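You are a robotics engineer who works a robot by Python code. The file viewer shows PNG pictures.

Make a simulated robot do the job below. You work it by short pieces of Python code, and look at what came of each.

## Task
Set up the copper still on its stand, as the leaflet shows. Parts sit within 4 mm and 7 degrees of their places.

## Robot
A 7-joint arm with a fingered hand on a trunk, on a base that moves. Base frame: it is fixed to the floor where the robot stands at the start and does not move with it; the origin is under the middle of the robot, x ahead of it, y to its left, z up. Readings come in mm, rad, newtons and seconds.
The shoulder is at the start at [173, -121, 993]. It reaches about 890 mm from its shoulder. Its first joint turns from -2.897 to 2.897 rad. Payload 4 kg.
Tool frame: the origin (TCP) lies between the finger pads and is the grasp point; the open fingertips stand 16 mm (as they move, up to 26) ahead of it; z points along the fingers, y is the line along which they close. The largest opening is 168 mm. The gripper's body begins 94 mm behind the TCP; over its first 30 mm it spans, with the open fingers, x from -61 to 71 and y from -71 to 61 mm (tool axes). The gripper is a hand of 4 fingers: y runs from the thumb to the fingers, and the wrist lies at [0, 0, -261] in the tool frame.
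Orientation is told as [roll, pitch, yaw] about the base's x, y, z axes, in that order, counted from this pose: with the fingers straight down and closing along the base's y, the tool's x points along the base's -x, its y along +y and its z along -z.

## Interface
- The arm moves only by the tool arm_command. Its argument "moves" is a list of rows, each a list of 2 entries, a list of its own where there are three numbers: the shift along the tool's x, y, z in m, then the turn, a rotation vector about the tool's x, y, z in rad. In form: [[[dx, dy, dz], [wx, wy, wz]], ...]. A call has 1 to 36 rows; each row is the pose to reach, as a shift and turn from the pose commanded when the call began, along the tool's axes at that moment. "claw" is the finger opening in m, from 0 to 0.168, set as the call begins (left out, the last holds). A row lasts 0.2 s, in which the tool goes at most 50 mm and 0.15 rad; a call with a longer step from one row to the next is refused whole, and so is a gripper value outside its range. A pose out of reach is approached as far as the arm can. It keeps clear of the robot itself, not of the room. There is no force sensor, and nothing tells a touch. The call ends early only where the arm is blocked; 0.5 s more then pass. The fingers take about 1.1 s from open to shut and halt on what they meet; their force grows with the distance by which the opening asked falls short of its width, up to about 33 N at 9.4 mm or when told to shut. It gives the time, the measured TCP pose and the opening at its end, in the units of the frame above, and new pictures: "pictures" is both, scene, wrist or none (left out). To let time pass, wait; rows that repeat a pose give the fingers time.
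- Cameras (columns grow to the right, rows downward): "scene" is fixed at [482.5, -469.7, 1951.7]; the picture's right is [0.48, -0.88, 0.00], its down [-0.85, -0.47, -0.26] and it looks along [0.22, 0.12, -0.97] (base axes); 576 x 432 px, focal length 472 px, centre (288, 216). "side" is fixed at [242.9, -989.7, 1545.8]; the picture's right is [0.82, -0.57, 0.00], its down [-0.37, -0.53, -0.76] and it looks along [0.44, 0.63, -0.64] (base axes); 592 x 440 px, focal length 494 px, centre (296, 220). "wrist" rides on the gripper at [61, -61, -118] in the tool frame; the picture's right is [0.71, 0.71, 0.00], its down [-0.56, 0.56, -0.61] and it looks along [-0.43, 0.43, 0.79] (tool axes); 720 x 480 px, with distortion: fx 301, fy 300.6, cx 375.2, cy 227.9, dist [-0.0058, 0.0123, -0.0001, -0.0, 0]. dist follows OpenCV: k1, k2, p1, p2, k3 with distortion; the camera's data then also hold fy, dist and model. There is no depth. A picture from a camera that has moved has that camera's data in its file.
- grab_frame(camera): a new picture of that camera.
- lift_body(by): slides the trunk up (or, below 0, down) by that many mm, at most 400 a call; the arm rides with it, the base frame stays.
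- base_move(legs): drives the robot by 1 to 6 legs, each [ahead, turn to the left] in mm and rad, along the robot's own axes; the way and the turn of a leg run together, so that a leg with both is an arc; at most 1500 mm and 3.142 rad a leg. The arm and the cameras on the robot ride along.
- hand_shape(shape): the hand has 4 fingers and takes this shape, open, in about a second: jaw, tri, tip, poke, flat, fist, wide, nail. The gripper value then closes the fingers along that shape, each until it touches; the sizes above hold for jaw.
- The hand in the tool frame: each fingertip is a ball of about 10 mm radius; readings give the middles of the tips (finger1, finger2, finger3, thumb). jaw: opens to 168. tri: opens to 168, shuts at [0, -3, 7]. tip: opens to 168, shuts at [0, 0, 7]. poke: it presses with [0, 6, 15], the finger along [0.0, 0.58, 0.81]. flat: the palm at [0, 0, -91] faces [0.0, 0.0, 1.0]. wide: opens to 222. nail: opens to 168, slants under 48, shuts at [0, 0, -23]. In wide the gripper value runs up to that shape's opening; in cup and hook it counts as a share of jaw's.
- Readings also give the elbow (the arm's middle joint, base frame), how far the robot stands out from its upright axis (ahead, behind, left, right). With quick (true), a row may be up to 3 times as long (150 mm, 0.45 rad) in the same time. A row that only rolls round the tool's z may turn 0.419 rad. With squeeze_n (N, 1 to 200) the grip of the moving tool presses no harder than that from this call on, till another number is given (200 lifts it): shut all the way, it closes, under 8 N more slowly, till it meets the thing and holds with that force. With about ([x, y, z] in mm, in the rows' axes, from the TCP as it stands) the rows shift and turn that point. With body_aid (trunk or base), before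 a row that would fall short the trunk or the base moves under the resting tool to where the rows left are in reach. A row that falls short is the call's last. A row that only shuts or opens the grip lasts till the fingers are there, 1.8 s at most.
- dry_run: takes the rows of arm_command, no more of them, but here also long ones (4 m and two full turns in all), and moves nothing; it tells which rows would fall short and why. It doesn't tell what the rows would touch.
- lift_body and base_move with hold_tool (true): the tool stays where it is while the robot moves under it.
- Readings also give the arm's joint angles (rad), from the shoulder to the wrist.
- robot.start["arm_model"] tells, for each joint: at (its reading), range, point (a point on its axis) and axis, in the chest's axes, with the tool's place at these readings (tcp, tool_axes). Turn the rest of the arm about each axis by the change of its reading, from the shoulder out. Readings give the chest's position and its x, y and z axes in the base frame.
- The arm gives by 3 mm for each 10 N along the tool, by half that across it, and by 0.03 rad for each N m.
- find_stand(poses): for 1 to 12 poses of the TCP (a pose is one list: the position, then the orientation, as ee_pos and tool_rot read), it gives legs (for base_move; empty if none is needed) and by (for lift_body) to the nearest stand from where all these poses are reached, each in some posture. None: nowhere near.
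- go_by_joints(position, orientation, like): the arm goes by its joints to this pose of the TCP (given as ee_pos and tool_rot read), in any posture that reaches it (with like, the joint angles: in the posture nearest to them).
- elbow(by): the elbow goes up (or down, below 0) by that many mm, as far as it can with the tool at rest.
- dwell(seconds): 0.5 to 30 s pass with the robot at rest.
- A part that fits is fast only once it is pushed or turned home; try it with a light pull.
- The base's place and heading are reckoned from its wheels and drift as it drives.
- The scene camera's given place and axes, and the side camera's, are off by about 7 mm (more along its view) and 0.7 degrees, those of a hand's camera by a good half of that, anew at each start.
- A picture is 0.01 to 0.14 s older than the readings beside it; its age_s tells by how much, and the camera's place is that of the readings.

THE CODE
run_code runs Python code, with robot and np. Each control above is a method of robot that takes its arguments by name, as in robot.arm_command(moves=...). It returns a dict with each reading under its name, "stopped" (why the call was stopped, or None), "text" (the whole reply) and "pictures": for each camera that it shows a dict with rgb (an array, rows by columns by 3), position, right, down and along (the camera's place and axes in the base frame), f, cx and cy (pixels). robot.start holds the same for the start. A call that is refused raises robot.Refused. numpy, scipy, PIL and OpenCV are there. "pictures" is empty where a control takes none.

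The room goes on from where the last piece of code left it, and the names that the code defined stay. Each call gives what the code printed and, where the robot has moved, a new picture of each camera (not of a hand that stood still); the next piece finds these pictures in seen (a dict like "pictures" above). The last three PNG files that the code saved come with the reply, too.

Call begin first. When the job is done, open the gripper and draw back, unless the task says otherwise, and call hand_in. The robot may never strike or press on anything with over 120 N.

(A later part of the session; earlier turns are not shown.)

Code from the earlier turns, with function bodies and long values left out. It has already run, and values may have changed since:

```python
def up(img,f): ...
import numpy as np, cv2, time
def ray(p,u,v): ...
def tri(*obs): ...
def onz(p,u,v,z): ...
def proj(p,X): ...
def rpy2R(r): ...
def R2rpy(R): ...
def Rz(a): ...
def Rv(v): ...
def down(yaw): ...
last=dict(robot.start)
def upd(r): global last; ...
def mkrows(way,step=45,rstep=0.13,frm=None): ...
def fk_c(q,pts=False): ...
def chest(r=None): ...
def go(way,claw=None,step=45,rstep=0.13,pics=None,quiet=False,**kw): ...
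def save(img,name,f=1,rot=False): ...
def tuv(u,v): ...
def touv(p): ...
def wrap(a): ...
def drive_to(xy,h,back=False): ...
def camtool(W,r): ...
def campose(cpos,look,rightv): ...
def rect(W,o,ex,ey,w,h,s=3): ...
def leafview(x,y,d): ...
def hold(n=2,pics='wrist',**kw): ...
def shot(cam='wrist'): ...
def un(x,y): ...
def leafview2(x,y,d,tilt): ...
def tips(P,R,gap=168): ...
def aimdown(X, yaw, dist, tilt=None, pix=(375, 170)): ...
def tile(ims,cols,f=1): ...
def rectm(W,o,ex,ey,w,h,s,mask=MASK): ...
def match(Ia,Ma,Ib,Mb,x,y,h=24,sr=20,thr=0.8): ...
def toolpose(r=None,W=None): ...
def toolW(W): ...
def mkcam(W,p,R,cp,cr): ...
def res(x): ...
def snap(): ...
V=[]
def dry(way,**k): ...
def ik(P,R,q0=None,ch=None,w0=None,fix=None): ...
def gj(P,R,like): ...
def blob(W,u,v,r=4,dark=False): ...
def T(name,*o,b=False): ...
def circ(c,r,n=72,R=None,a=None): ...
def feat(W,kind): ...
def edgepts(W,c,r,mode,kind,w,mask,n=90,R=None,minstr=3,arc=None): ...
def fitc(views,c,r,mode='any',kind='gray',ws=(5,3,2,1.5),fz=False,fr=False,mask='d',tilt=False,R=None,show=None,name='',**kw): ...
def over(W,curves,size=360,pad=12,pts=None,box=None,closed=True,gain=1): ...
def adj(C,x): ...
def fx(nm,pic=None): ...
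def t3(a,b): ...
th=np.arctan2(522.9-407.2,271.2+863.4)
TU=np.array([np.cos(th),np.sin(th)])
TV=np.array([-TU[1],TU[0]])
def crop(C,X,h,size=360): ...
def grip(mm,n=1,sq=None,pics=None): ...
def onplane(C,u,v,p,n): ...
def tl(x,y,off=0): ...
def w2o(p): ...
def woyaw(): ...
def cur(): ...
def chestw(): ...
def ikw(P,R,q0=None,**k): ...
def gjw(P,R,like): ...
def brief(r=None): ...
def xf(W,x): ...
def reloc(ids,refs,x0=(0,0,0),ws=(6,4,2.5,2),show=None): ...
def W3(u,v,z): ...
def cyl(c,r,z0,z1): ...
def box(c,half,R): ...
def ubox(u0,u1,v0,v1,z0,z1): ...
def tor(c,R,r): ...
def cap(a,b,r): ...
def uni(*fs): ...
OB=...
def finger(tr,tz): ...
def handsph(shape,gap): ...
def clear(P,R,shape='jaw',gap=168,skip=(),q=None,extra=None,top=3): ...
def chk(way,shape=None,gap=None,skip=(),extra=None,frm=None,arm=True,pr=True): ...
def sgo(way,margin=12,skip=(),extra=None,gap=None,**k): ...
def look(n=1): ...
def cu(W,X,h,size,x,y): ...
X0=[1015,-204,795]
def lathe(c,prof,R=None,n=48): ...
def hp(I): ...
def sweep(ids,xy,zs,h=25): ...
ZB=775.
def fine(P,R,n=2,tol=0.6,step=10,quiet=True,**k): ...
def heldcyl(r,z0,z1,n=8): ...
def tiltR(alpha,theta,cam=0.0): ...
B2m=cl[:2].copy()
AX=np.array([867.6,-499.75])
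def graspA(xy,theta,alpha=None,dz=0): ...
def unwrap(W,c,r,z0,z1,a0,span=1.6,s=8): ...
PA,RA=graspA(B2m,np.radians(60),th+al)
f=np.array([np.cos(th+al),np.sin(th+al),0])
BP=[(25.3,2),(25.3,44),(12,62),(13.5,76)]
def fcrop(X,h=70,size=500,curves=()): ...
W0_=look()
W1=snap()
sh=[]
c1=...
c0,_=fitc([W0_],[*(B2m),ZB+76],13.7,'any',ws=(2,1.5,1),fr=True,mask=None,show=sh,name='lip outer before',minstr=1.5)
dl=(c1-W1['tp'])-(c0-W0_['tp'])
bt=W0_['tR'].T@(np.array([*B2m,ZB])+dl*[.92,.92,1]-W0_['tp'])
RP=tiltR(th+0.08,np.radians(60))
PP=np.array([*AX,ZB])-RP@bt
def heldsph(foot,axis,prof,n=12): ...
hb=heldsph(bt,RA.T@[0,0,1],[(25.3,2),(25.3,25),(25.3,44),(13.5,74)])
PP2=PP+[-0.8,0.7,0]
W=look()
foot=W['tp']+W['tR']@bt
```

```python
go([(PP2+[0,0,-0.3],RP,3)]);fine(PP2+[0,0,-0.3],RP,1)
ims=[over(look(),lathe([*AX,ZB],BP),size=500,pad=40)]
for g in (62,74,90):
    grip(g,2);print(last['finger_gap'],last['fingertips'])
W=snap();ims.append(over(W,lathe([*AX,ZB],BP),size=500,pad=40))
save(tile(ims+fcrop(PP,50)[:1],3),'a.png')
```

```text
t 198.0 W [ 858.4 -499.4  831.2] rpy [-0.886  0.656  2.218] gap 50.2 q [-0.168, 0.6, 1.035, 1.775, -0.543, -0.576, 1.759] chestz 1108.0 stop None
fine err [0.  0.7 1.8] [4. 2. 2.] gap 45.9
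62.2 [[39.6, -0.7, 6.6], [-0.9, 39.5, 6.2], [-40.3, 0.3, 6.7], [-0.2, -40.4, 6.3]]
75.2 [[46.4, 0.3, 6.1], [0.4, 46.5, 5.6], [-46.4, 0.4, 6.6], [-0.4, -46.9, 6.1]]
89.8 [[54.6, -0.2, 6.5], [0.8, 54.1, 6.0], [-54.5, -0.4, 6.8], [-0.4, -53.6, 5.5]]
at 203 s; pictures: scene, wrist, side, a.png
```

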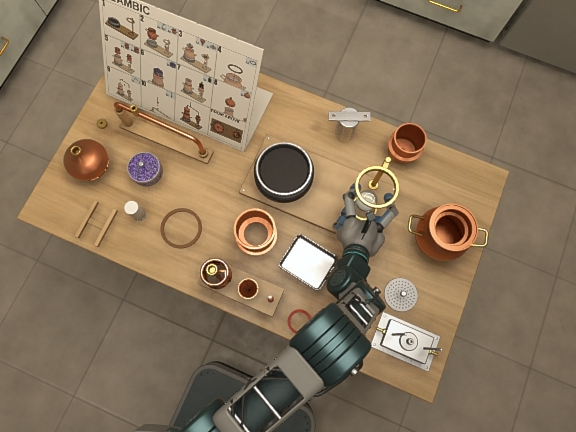

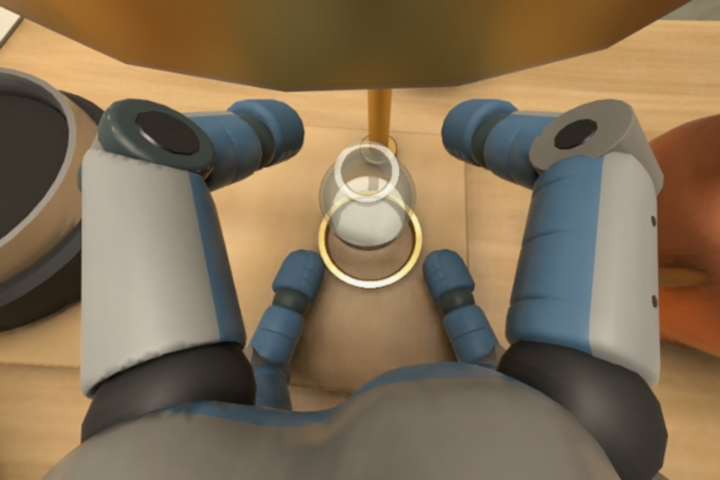

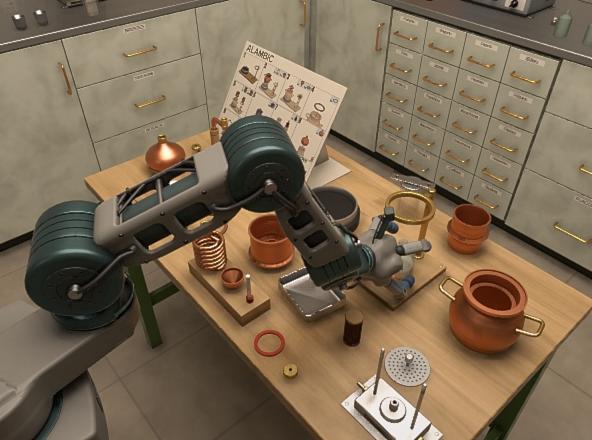

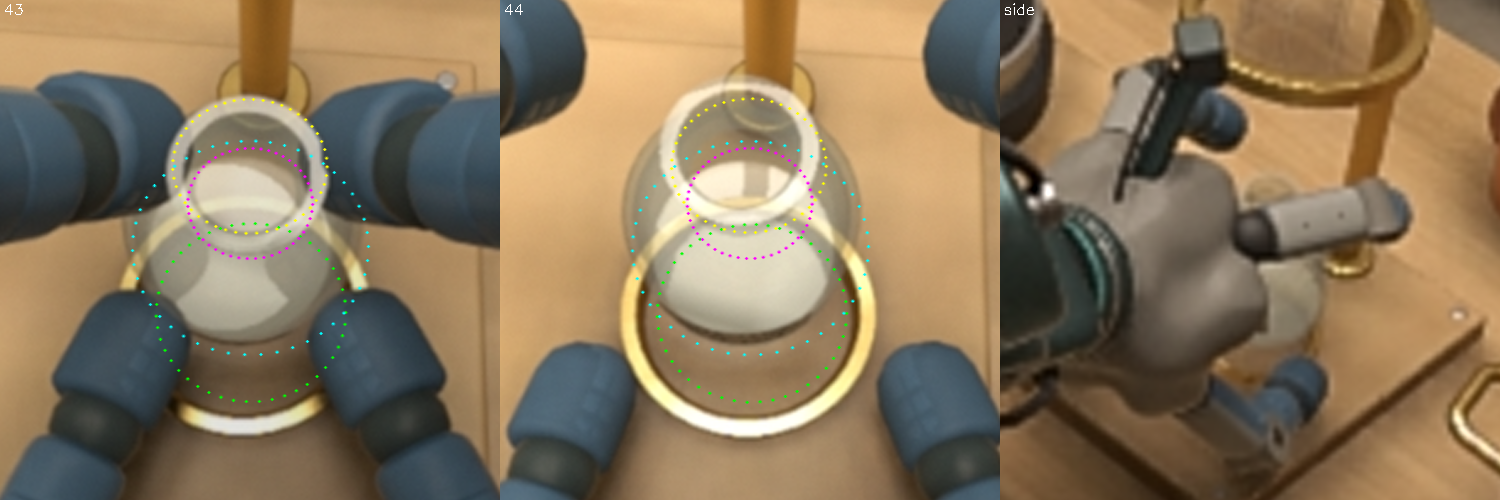

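```python
OB['bottle']=cap([*(AX+TU*13),790],[*(AX+TU*8),815],25)
f=np.array([np.cos(th+.08),np.sin(th+.08),0]);P,_=cur()
ids=[W['id']]
sgo([(P-f*30+[0,0,18],RP,8),(P-f*70+[0,0,60],RP,15)],margin=3)
ids.append(look()['id'])
Ra=tiltR(th+0.55,np.radians(72));Pa=np.array([*AX,905])-Ra[:,2]*95
sgo([(Pa,Ra,25)]);ids.append(look()['id'])
X0=np.array([*(AX+TU*8),815])
save(tile([crop(V[i],X0,80,500) for i in ids]+fcrop(X0,40),3),'a.png')
```

```text
clear [(13.3, 'board', 'tip2'), (13.8, 'smallring', 'tip3'), (17.5, 'ring', 'tip4'), (21.8, 'bottle', 'tip2')] ikerr 0.0
t 205.0 W [ 787.9 -514.7  889.7] rpy [-0.886  0.656  2.216] gap 89.9 q [-0.134, 0.705, 0.754, 2.166, -0.695, -0.59, 1.553] chestz 1108.0 stop None
clear [(9.9, 'ring', 'tip4'), (31.9, 'press', 'wrist'), (47.3, 'pot', 'tip2'), (48.9, 'jar1', 'prox2')] ikerr 0.0
Traceback (most recent call last):
  File "code54", line 8, in <module>
    sgo([(Pa,Ra,25)]);ids.append(look()['id'])
    ~~~^^^^^^^^^^^^^^
  File "code34", line 83, in sgo
    assert d>=margin,'too close'
           ^^^^^^^^^
AssertionError: too close
at 205 s; pictures: scene, wrist, side
```

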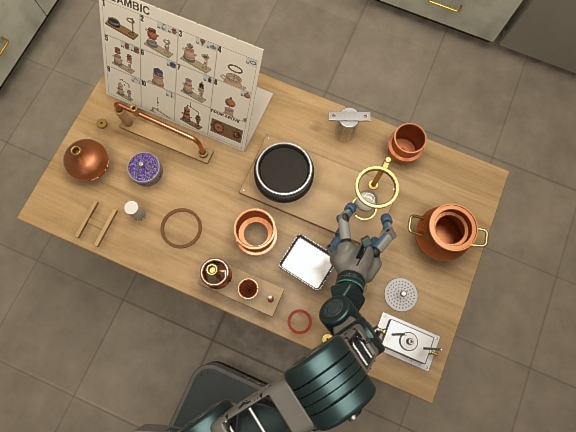

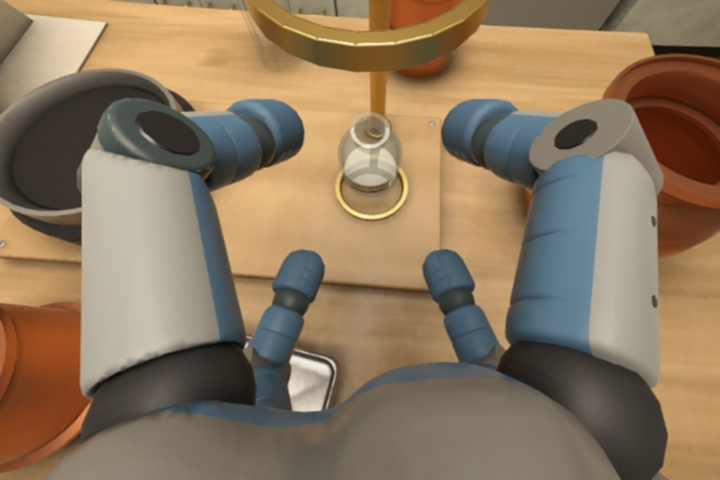

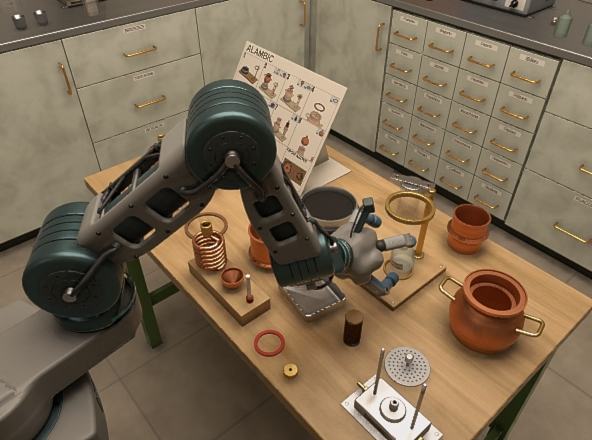

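```python
Ra=tiltR(th-0.5,np.radians(72));Pa=np.array([*AX,885])-Ra[:,2]*125
sgo([(cur()[0]-f*30+[0,0,25],RP),(Pa,Ra,25)]);ids.append(look()['id'])
X0=np.array([*(AX+TU*8),815])
save(tile([crop(V[i],X0,h,500) for i,h in zip(ids,(80,60,55))]+fcrop(X0,35),3),'a.png');print(ids)
```

```text
clear [(19.4, 'ring', 'tip4'), (41.8, 'jar1', 'prox2'), (53.7, 'column', 'prox3'), (67.9, 'coil', 'wrist')] ikerr 0.0
t 207.2 W [ 758.7 -455.3  923. ] rpy [-1.144  0.737  1.471] gap 90.2 q [-1.152, 1.173, 0.894, 1.883, 0.63, -0.752, 2.976] chestz 1108.0 stop None
[44, 45, 46]
at 207 s; pictures: scene, wrist, side, a.png
```

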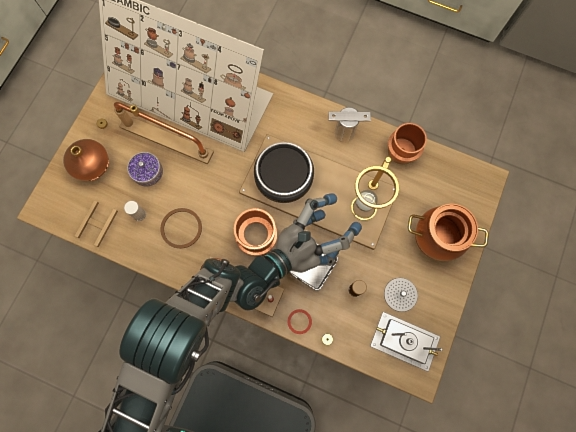

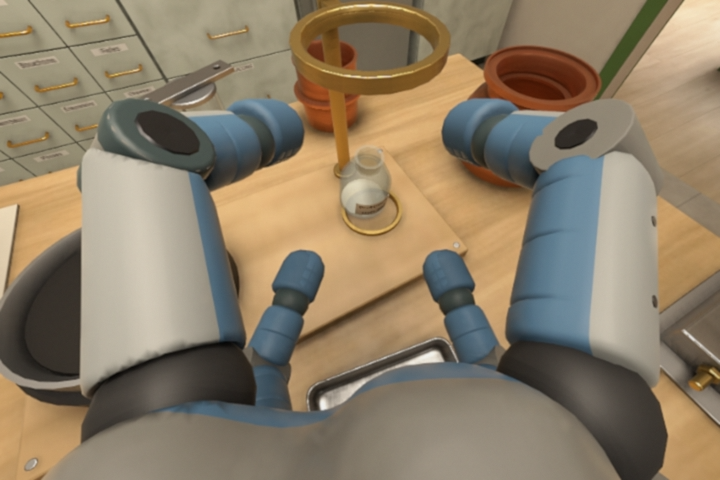

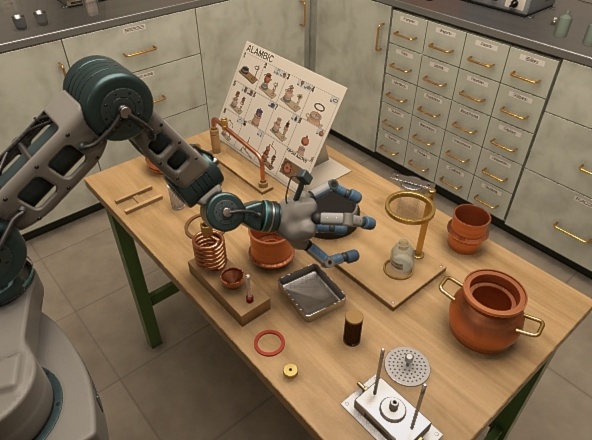

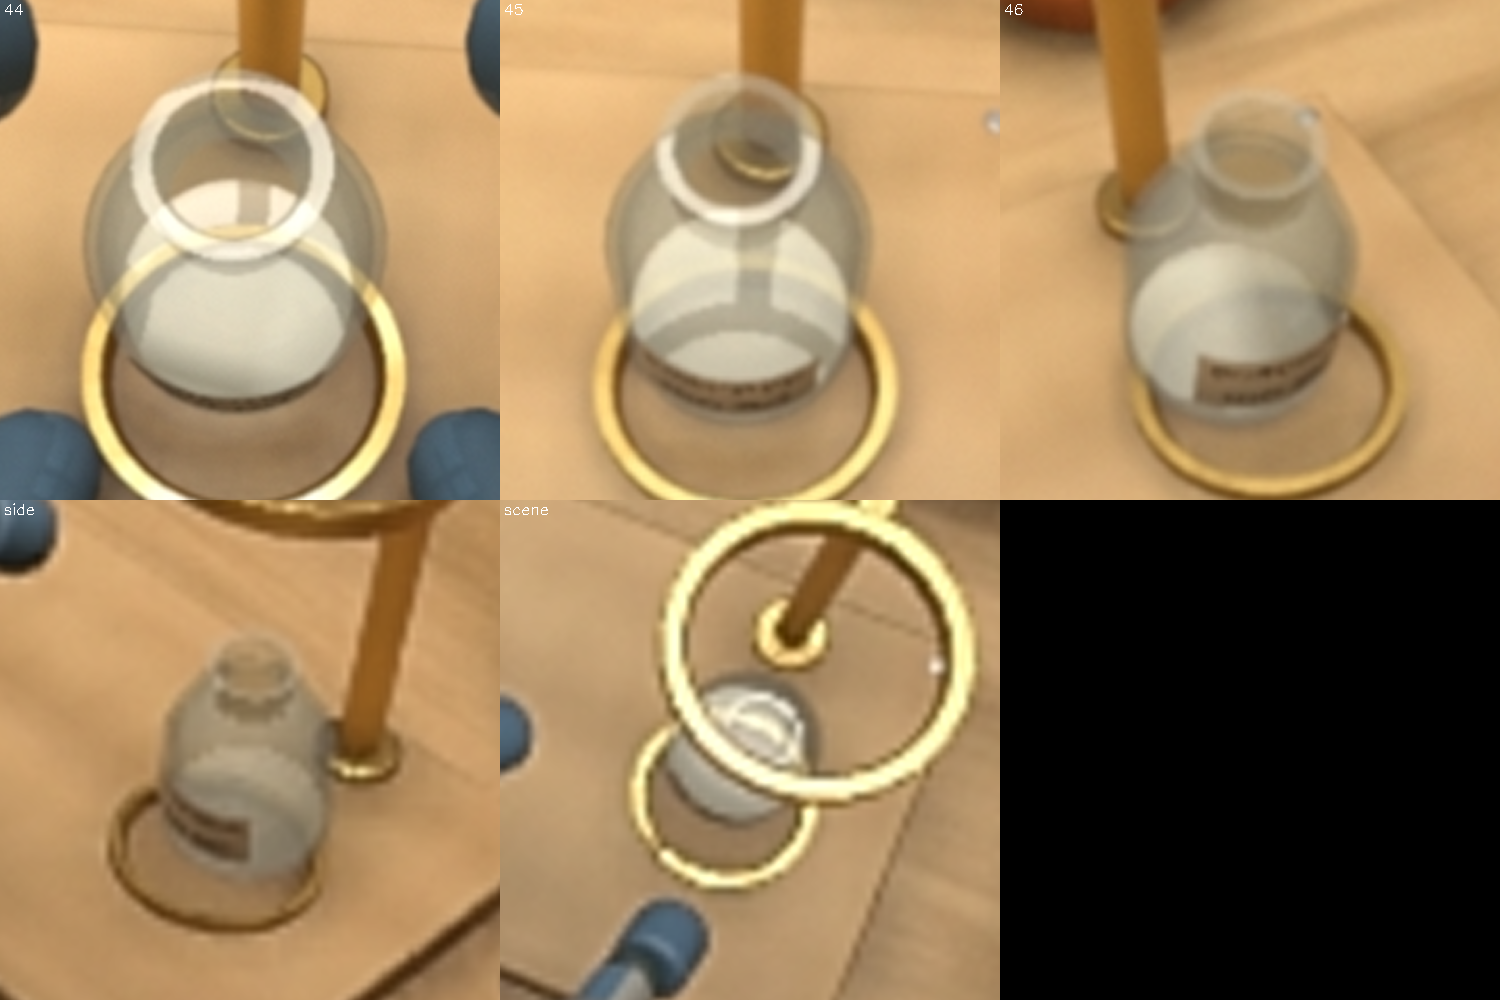

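```python
lip,e=tri(*[(V[i],*cu(V[i],X0,h,500,*p)) for i,h,p in zip(ids,(80,60,55),[(232,166),(238,150),(260,146)])]);print(lip,e)
sh=[]
cs,rs=fitc(ids,[*AX,779],31.5,'ridge','gray',ws=(3,2,1.5),mask=None,name='seat',arc=('near',1.7))
Rt=Rv(-np.array([*TV,0])*0.13)
cl,rl=fitc(ids,lip,13.7,'any',ws=(2,1.5,1),mask=None,show=sh,name='lip',minstr=1.5,tilt=True,R=Rt)
from scipy.optimize import minimize
def botpose(lipc,tx,ty):
    R=Rv([tx,ty,0]);return lipc-R[:,2]*76,R
for t in (0.10,0.14,0.18):
    ft,R=botpose(cl,*(-TV*t));print(t,ft,touv(ft)-touv(AX))
ft,R=botpose(cl,*(-TV*.14))
save(tile(sh+[over(V[i],lathe(ft,BP,R)) for i in ids]+fcrop(X0,25,360,lathe(ft,BP,R)),3),'a.png')
```

```text
[ 868.076 -498.295  852.917] [0.5, 0.1, 0.5]
seat c [ 866.13 -499.33  779.26] r 31.19  n [33, 49, 45] med px 0.16
lip c [ 868.64 -498.34  852.99] r 13.53 tilt deg [ 2.2 -4.3] n [53, 87, 88] med px 0.21
0.1 [ 876.192 -497.568  777.37 ] [8.769 1.299]
0.14 [ 879.195 -497.262  777.734] [11.787  1.299]
0.18 [ 882.18  -496.957  778.218] [14.788  1.299]
at 207 s; pictures: a.png
```

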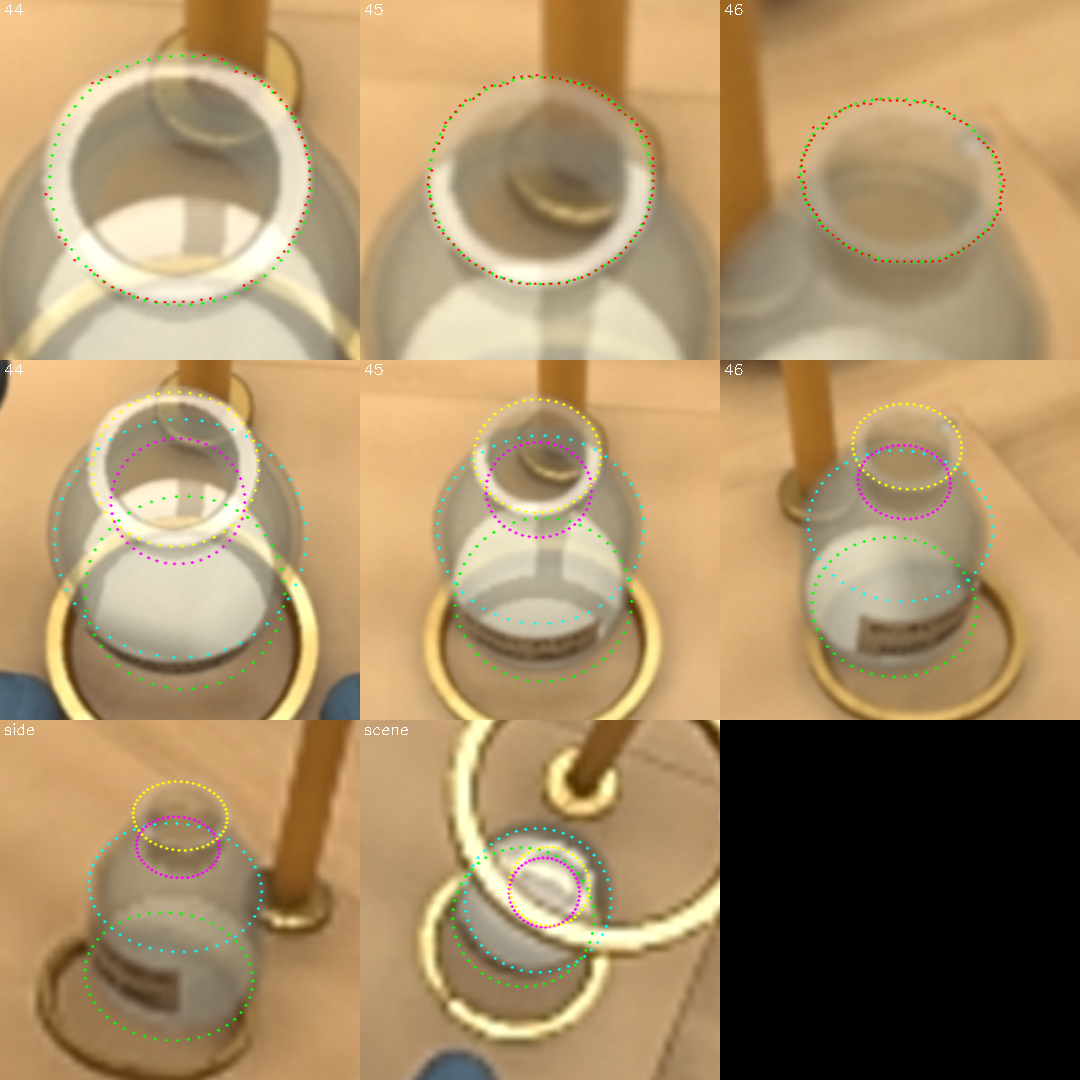

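```python
Rb_=Rv([0.030,-0.075,0])@Rt;ft=cl-Rb_[:,2]*76;print(ft,touv(ft)-touv(cs),Rb_[:,2])
save(tile([over(V[i],lathe(ft,BP,Rb_),size=500) for i in ids],3),'a.png')
def pinchlow(X,theta,alpha,D=33.5,cam=0):
    R=tiltR(alpha,theta,cam);f=np.array([np.cos(alpha),np.sin(alpha),0]);upv=f*np.cos(theta)+np.array([0,0,np.sin(theta)])
    return X+upv*D-R[:,2]*7,R
OB['bottle']=cap(ft+Rb_[:,2]*20,ft+Rb_[:,2]*45,25.3)
for t in (66,70,74):
  for h in (30,36):
    Xp=ft+Rb_[:,2]*h
    P,R=pinchlow(Xp,np.radians(t),th+.1);q,e=ikw(P,R,[-0.17,0.6,1,1.8,-.5,-.6,1.8]);print(t,h,clear(P,R,'jaw',92,q=q,top=5))
```

```text
[ 884.063 -495.091  778.642] [18.267  2.398] [-0.203 -0.043  0.978]
66 30 [(4.5, 'bottle', 'tip3'), (7.5, 'ring', 'cam'), (13.4, 'smallring', 'tip2'), (18.3, 'board', 'tip2'), (32.8, 'table', 'tip2')]
66 36 [(4.5, 'bottle', 'tip3'), (11.4, 'ring', 'prox1'), (19.0, 'smallring', 'tip2'), (24.2, 'board', 'tip2'), (38.7, 'table', 'tip2')]
70 30 [(4.5, 'bottle', 'tip3'), (10.2, 'ring', 'cam'), (13.3, 'smallring', 'tip2'), (18.2, 'board', 'tip2'), (32.7, 'table', 'tip2')]
70 36 [(4.5, 'bottle', 'tip3'), (13.7, 'ring', 'prox1'), (18.9, 'smallring', 'tip2'), (24.0, 'board', 'tip2'), (38.5, 'table', 'tip2')]
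74 30 [(4.5, 'bottle', 'tip3'), (13.2, 'smallring', 'tip2'), (16.1, 'ring', 'cam'), (17.8, 'board', 'tip2'), (28.0, 'jar1', 'wrist')]
74 36 [(4.5, 'bottle', 'tip3'), (16.3, 'ring', 'prox1'), (18.8, 'smallring', 'tip2'), (23.7, 'board', 'tip2'), (33.7, 'jar1', 'wrist')]
at 207 s; pictures: a.png
```

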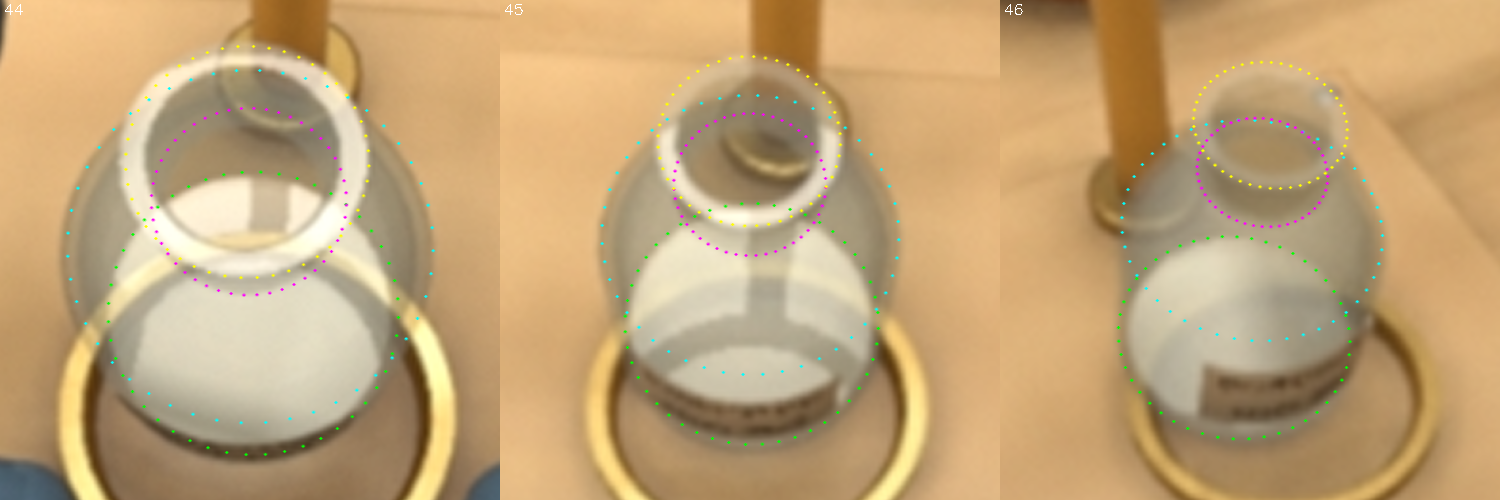

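```python
Xp=ft+Rb_[:,2]*35
al=0.03
PA,RA=pinchlow(Xp,np.radians(76),th+al);f=np.array([np.cos(th+al),np.sin(th+al),0])
grip(94,1)
sgo([(PA-f*110+[0,0,45],RA,25),(PA-f*60+[0,0,8],RA,15)],margin=5)
fine(PA-f*60+[0,0,8],RA)
W=look();ims=[over(W,lathe(ft,BP,Rb_),size=500,pad=60)]
sgo([(PA,RA,8)],margin=3);fine(PA,RA,3)
W=look();ims.append(over(W,lathe(ft,BP,Rb_),size=500,pad=60))
save(tile(ims+fcrop(PA,50)[:1],3),'a.png')
```

```text
clear [(19.0, 'jar1', 'knuckle'), (26.5, 'ring', 'tip1'), (29.7, 'tray', 'prox3'), (30.1, 'board', 'tip2')] ikerr 0.0
t 210.8 W [ 819.4 -504.7  854.9] rpy [-1.237  0.757  1.941] gap 93.4 q [0.565, -0.525, 1.087, 1.981, -0.255, -1.246, 2.094] chestz 1107.7 stop None
fine err [-0.7 -0.4 -0.2] [-4.  5. -4.] gap 93.4
clear [(4.9, 'bottle', 'tip3'), (17.1, 'smallring', 'tip2'), (18.5, 'ring', 'prox1'), (20.9, 'board', 'prox2')] ikerr 0.0
t 214.2 W [ 878.7 -495.7  847.1] rpy [-1.227  0.758  1.949] gap 93.4 q [0.45, -0.384, 1.162, 1.742, -0.223, -1.073, 2.129] chestz 1107.7 stop None
fine err [ 1.1 -0.3  0.3] [ 4. -3. -3.] gap 93.4
at 216 s; pictures: scene, wrist, side, a.png
```

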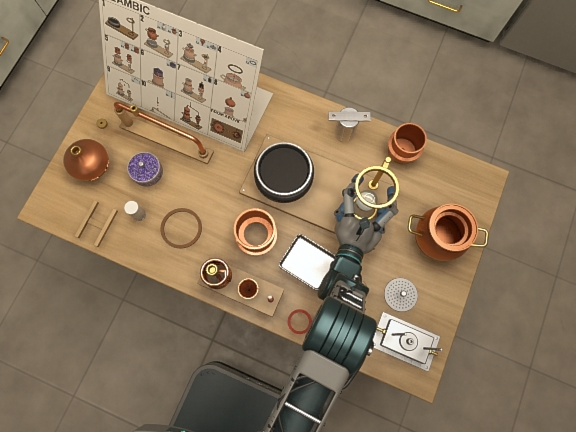

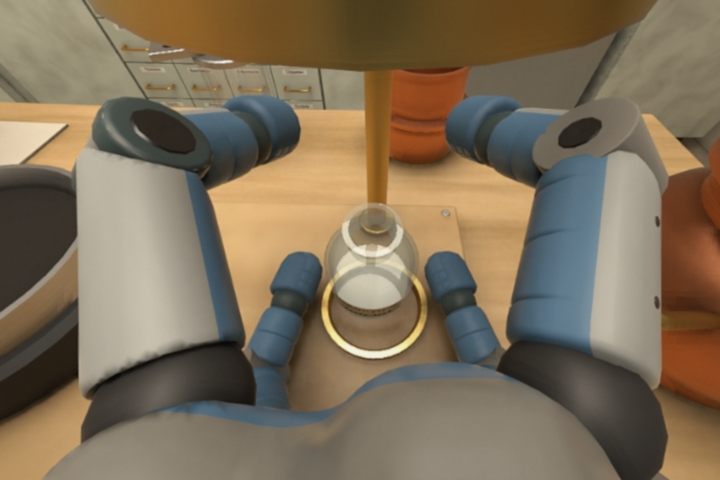

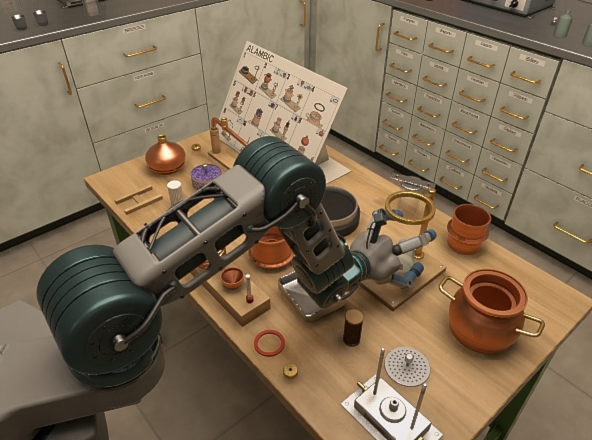

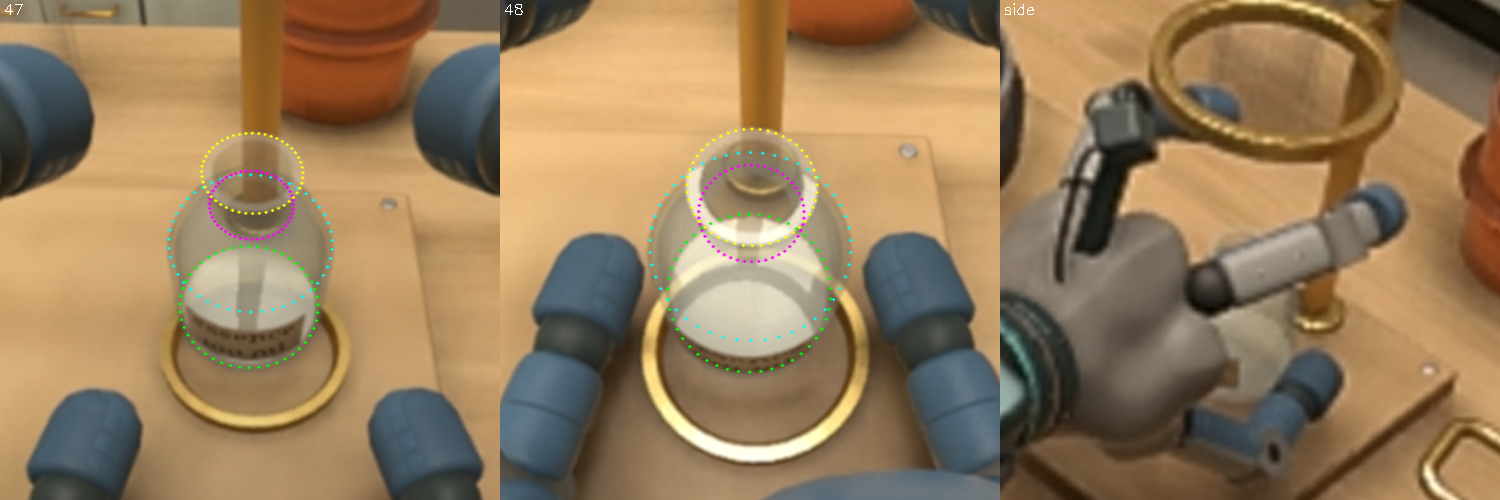

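```python
grip(66,3,sq=6);print(last['finger_gap'],last['fingertips'])
W=snap();ims=[over(W,lathe(ft,BP,Rb_),size=500,pad=40)]
P,_=cur();go([(P+[0,0,3],RA,2)]);W=look();print(last['fingertips'])
ft2=ft+(W['tp']-P)
ims.append(over(W,lathe(ft2,BP,Rb_),size=500,pad=40))
save(tile(ims+fcrop(PA,50)[:1],3),'a.png')
```

```text
68.2 [[36.4, 0.5, 4.4], [-0.2, 45.3, 6.2], [-45.7, -0.1, 7.1], [0.2, -40.0, 5.0]]
t 219.1 W [ 878.9 -497.6  851.8] rpy [-1.227  0.756  1.939] gap 68.2 q [0.435, -0.365, 1.145, 1.759, -0.213, -1.075, 2.142] chestz 1107.7 stop None
[[36.4, 0.5, 4.4], [-0.2, 45.3, 6.2], [-45.7, -0.1, 7.1], [0.2, -40.0, 5.0]]
at 219 s; pictures: scene, wrist, side, a.png
```

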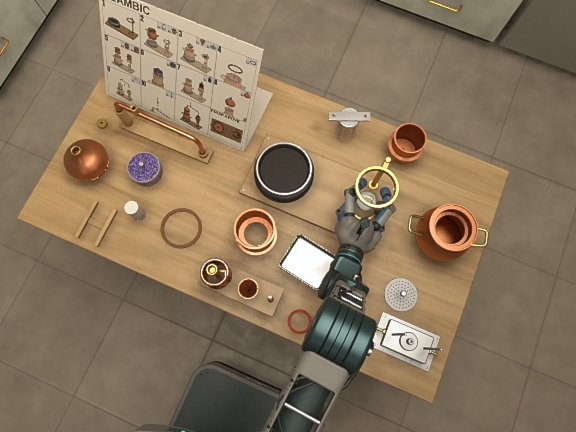

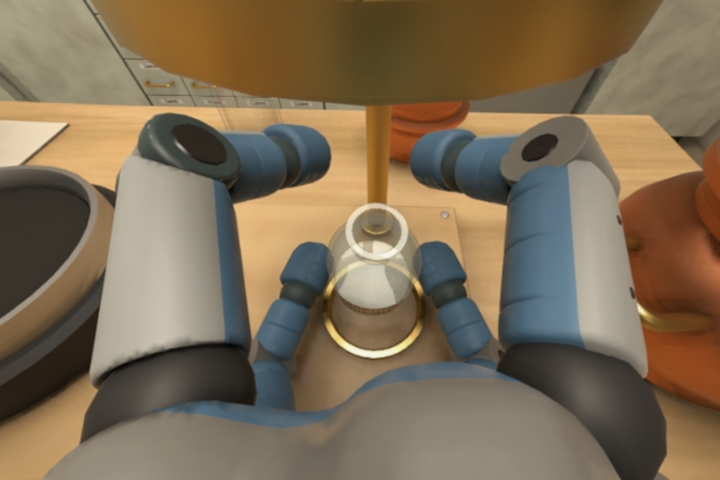

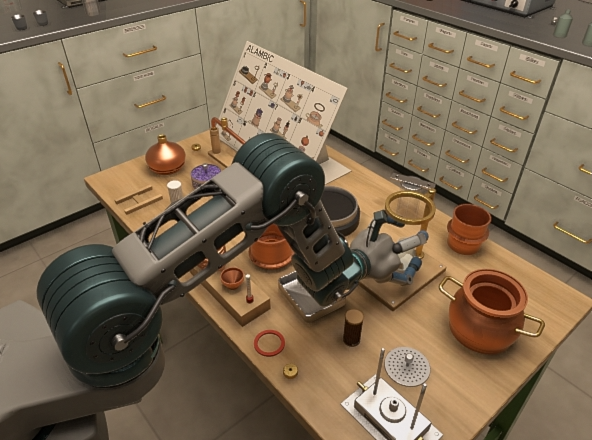

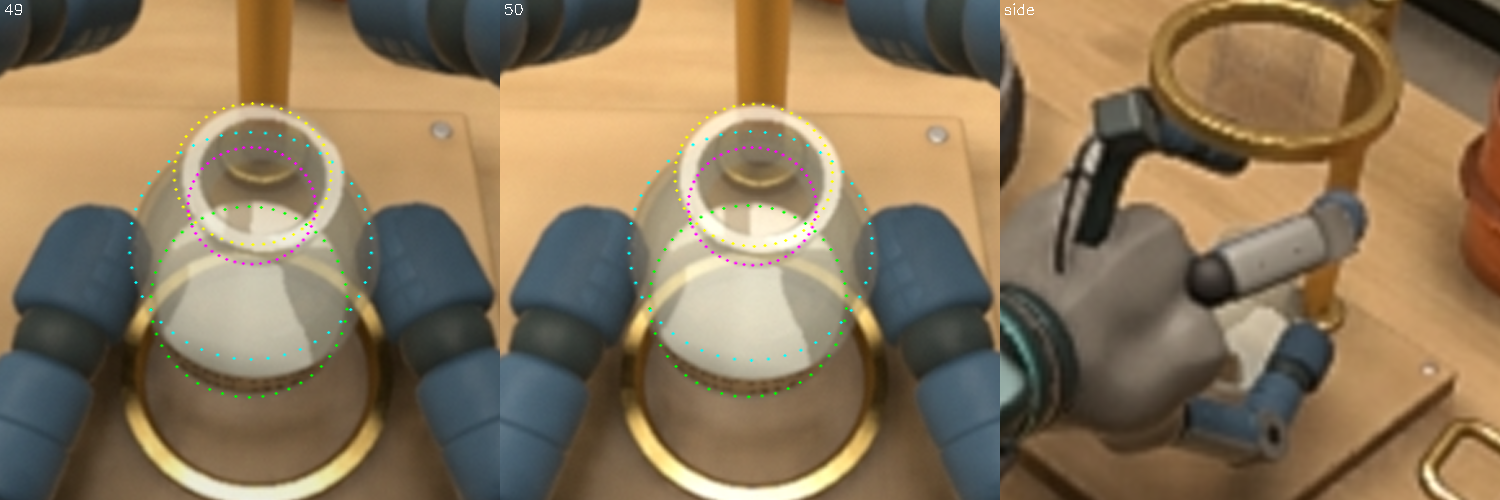

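```python
Pn,Rn=W['tp'],W['tR']
ftn=ft2+[-0.3,-0.5,1.0];bt=Rn.T@(ftn-Pn);ba=Rn.T@Rb_[:,2]
def upright(R,ax_t):
    a=R@ax_t;v=np.cross(a,[0,0,1]);return Rv(v/np.linalg.norm(v)*np.arcsin(np.linalg.norm(v)))@R
RP=upright(Rn,ba);SEAT=np.array([*cs[:2],ZB]);PP=SEAT-RP@bt
OB.pop('bottle')
hb=heldsph(bt,ba,[(25.3,2),(25.3,25),(25.3,44),(13.5,74)])
print(clear(PP,RP,'jaw',90))
sgo([(Pn+[0,0,2],Rn),(PP+[0,0,7],RP,4)],extra=hb,margin=-1,rstep=0.04)
fine(PP+[0,0,6],RP,2)
W=look();foot=W['tp']+W['tR']@bt;print(foot,SEAT,last['fingertips'])
save(tile([over(W,lathe(foot,BP)+[circ(cs,31.5)],size=700,pad=20)]+fcrop(PP,45,700)[:1],2),'a.png')
```

```text
[(12.9, 'ring', 'cam'), (14.4, 'smallring', 'tip3'), (19.3, 'board', 'tip3')]
clear [(4.1, 'smallring', 'held'), (5.6, 'board', 'held'), (10.3, 'ring', 'prox1'), (20.1, 'table', 'held')] ikerr 0.0
t 221.1 W [ 875.  -495.9  848.7] rpy [-0.963  0.709  2.119] gap 68.2 q [0.365, -0.291, 0.997, 1.817, -0.134, -0.789, 2.194] chestz 1107.7 stop None
fine err [0.3 0.3 0.3] [ 2.  3. -4.] gap 68.2
[ 866.059 -498.942  781.602] [ 866.133 -499.33   775.   ] [[36.4, 0.5, 4.4], [-0.2, 45.3, 6.2], [-45.7, -0.1, 7.1], [0.2, -40.0, 5.0]]
at 222 s; pictures: scene, wrist, side, a.png
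```

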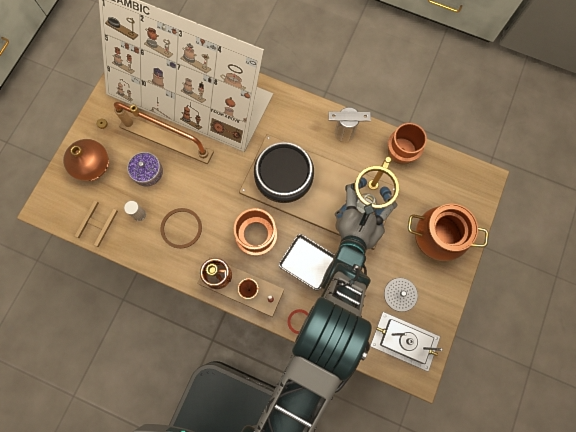

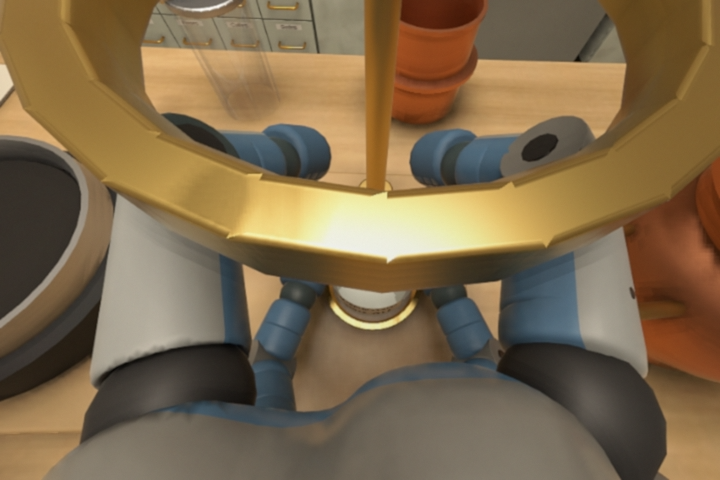

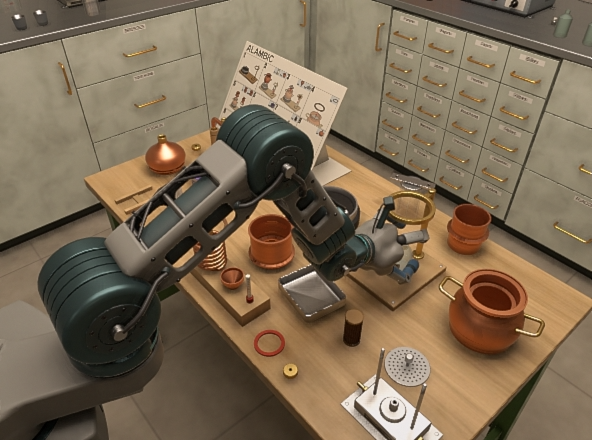

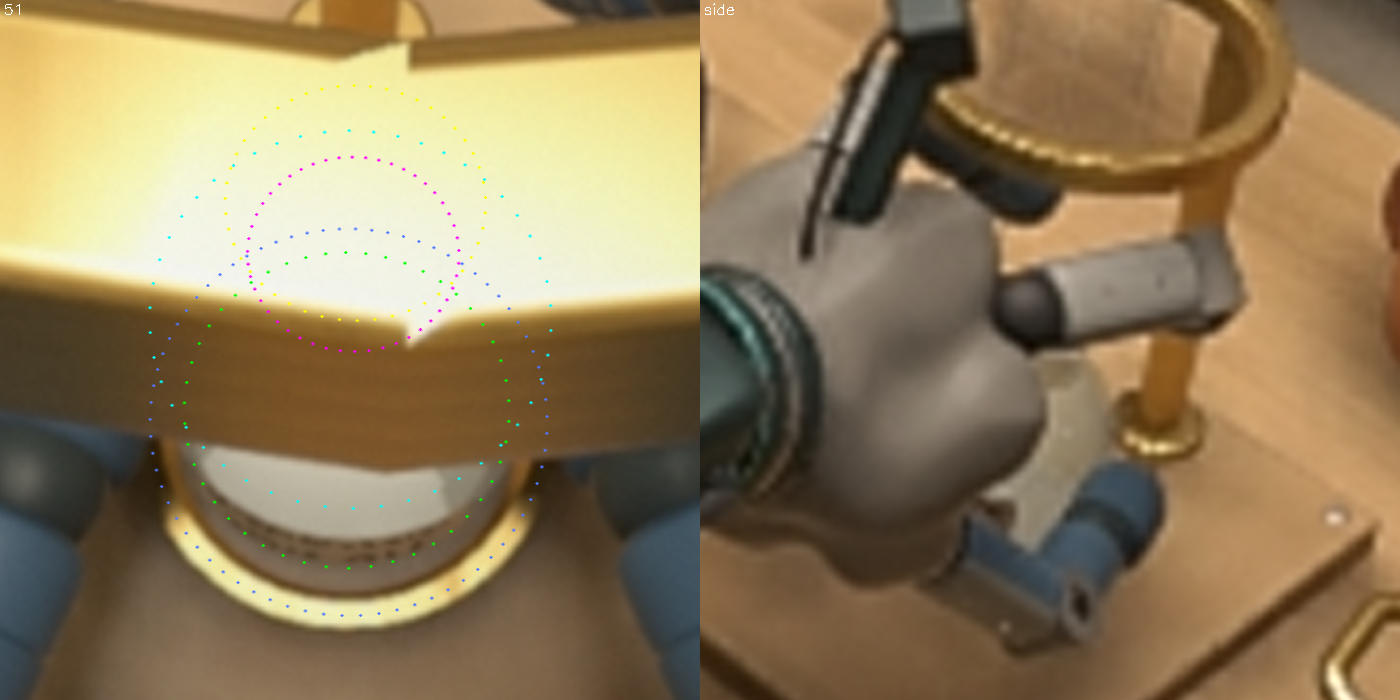

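```python
go([(PP+[0,0,0.3],RP,2)]);print(last['fingertips'])
for g in (80,92):
    grip(g,2)
OB['bottle']=uni(cyl(SEAT,25.3,ZB,ZB+46),cyl(SEAT,19,ZB,ZB+55),cyl(SEAT,13.5,ZB,ZB+76))
P,R=cur();f=np.array([np.cos(th+al),np.sin(th+al),0])
sgo([(P-f*45,R,8),(P-f*90+[0,0,30],R,15)],margin=3)
W=look()
cl,rl=fitc([W],[*SEAT[:2],ZB+76],13.6,'any',ws=(3,2,1),mask=None,name='lip',minstr=1.5,fr=True,fz=True)
cs2,_=fitc([W],cs,31.3,'ridge','gray',ws=(2,1.5),mask=None,name='seat',arc=('near',1.7),fz=True,fr=True)
save(tile([over(W,lathe(SEAT,BP)+[circ(cs,31.5)],size=500,pad=20)]+fcrop(SEAT+[0,0,40],35,500),3),'a.png')
```

```text
t 223.4 W [ 875.1 -497.6  842.7] rpy [-0.952  0.709  2.118] gap 68.2 q [0.351, -0.279, 1.009, 1.81, -0.117, -0.787, 2.206] chestz 1107.7 stop None
[[36.4, 0.5, 4.4], [-0.2, 45.3, 6.2], [-45.7, -0.1, 7.1], [0.2, -40.0, 5.0]]
clear [(5.4, 'bottle', 'tip3'), (14.9, 'ring', 'prox1'), (15.0, 'smallring', 'tip3'), (19.3, 'board', 'tip3')] ikerr 0.0
t 227.7 W [ 785.5 -509.1  872.2] rpy [-0.95   0.708  2.118] gap 91.7 q [0.419, -0.335, 0.791, 2.238, -0.171, -0.991, 2.142] chestz 1107.6 stop None
lip c [ 866.71 -499.09  851.  ] r 13.60  n [40] med px 0.23
seat c [ 865.76 -499.03  779.26] r 31.30  n [42] med px 0.13
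at 228 s; pictures: scene, wrist, side, a.png
```

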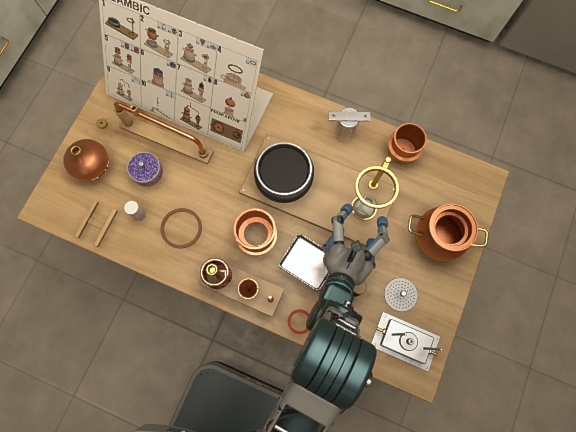

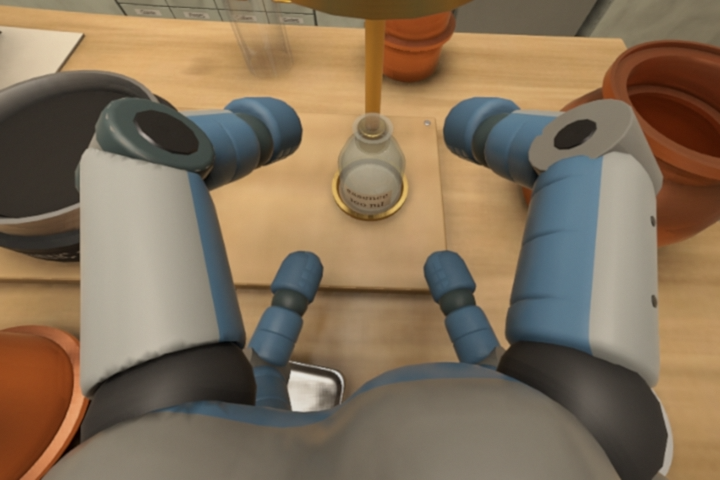

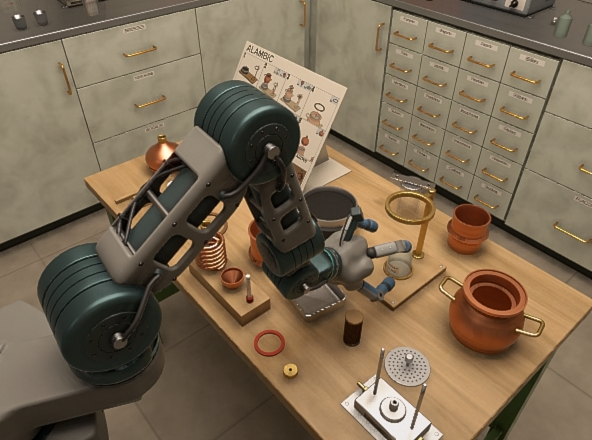

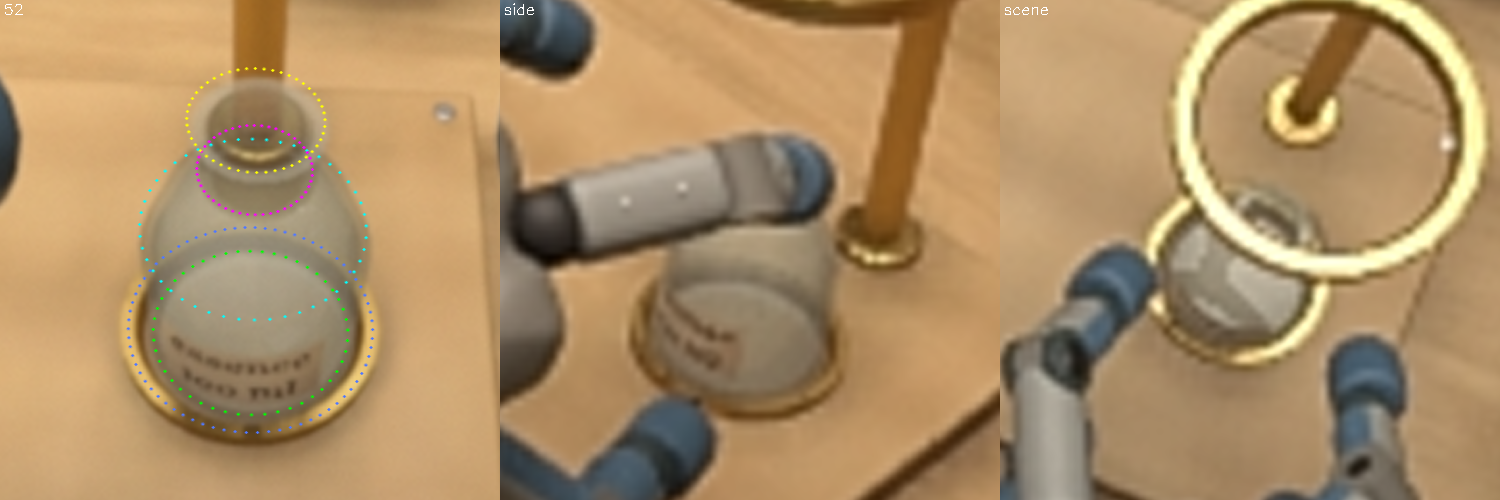

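```python
P,R=cur()
sgo([(P-f*30+[0,0,70],R,25),(W3(230,-740,1040),tiltR(th,0.5))])
grip(168)
n0=len(V)
sgo([(W3(130,-660,1010),down(th-1.25*np.pi+0.0))]);look()
sgo([(W3(110,-760,960),down(th-1.25*np.pi-0.6))]);look()
print(n0)
X0=W3(71,-628,815)
save(tile([crop(V[i],X0,h,700) for i,h in ((n0,120),(n0+1,120))],2),'a.png')
```

```text
clear [(21.3, 'ring', 'tip1'), (28.4, 'jar1', 'prox2'), (53.1, 'tray', 'dist3'), (57.3, 'board', 'tip3')] ikerr 0.0
t 230.3 W [ 709.8 -442.8 1039.4] rpy [-0.366  0.345  2.4  ] gap 92.0 q [0.154, -0.237, 0.009, 2.046, 0.038, 0.59, 2.395] chestz 1107.8 stop None
clear [(93.0, 'coil', 'tip3'), (108.2, 'ring', 'tip1'), (129.7, 'thermo', 'tip2'), (146.5, 'column', 'tip4')] ikerr 0.0
t 232.6 W [ 604.9 -373.5 1011.8] rpy [-0.002  0.002  2.457] gap 167.8 q [-0.003, -0.232, 0.12, 1.901, 0.003, 1.117, 2.58] chestz 1107.8 stop None
clear [(78.8, 'thermo', 'tip3'), (88.5, 'coil', 'tip3'), (112.6, 'press', 'tip1'), (115.8, 'jar1', 'tip1')] ikerr 0.0
t 234.5 W [ 592.9 -473.5  959.5] rpy [-0.002 -0.005  1.853] gap 167.8 q [0.079, -0.051, 0.098, 2.126, -0.009, 0.916, 2.932] chestz 1107.8 stop None
53
at 235 s; pictures: scene, wrist, side, a.png
```

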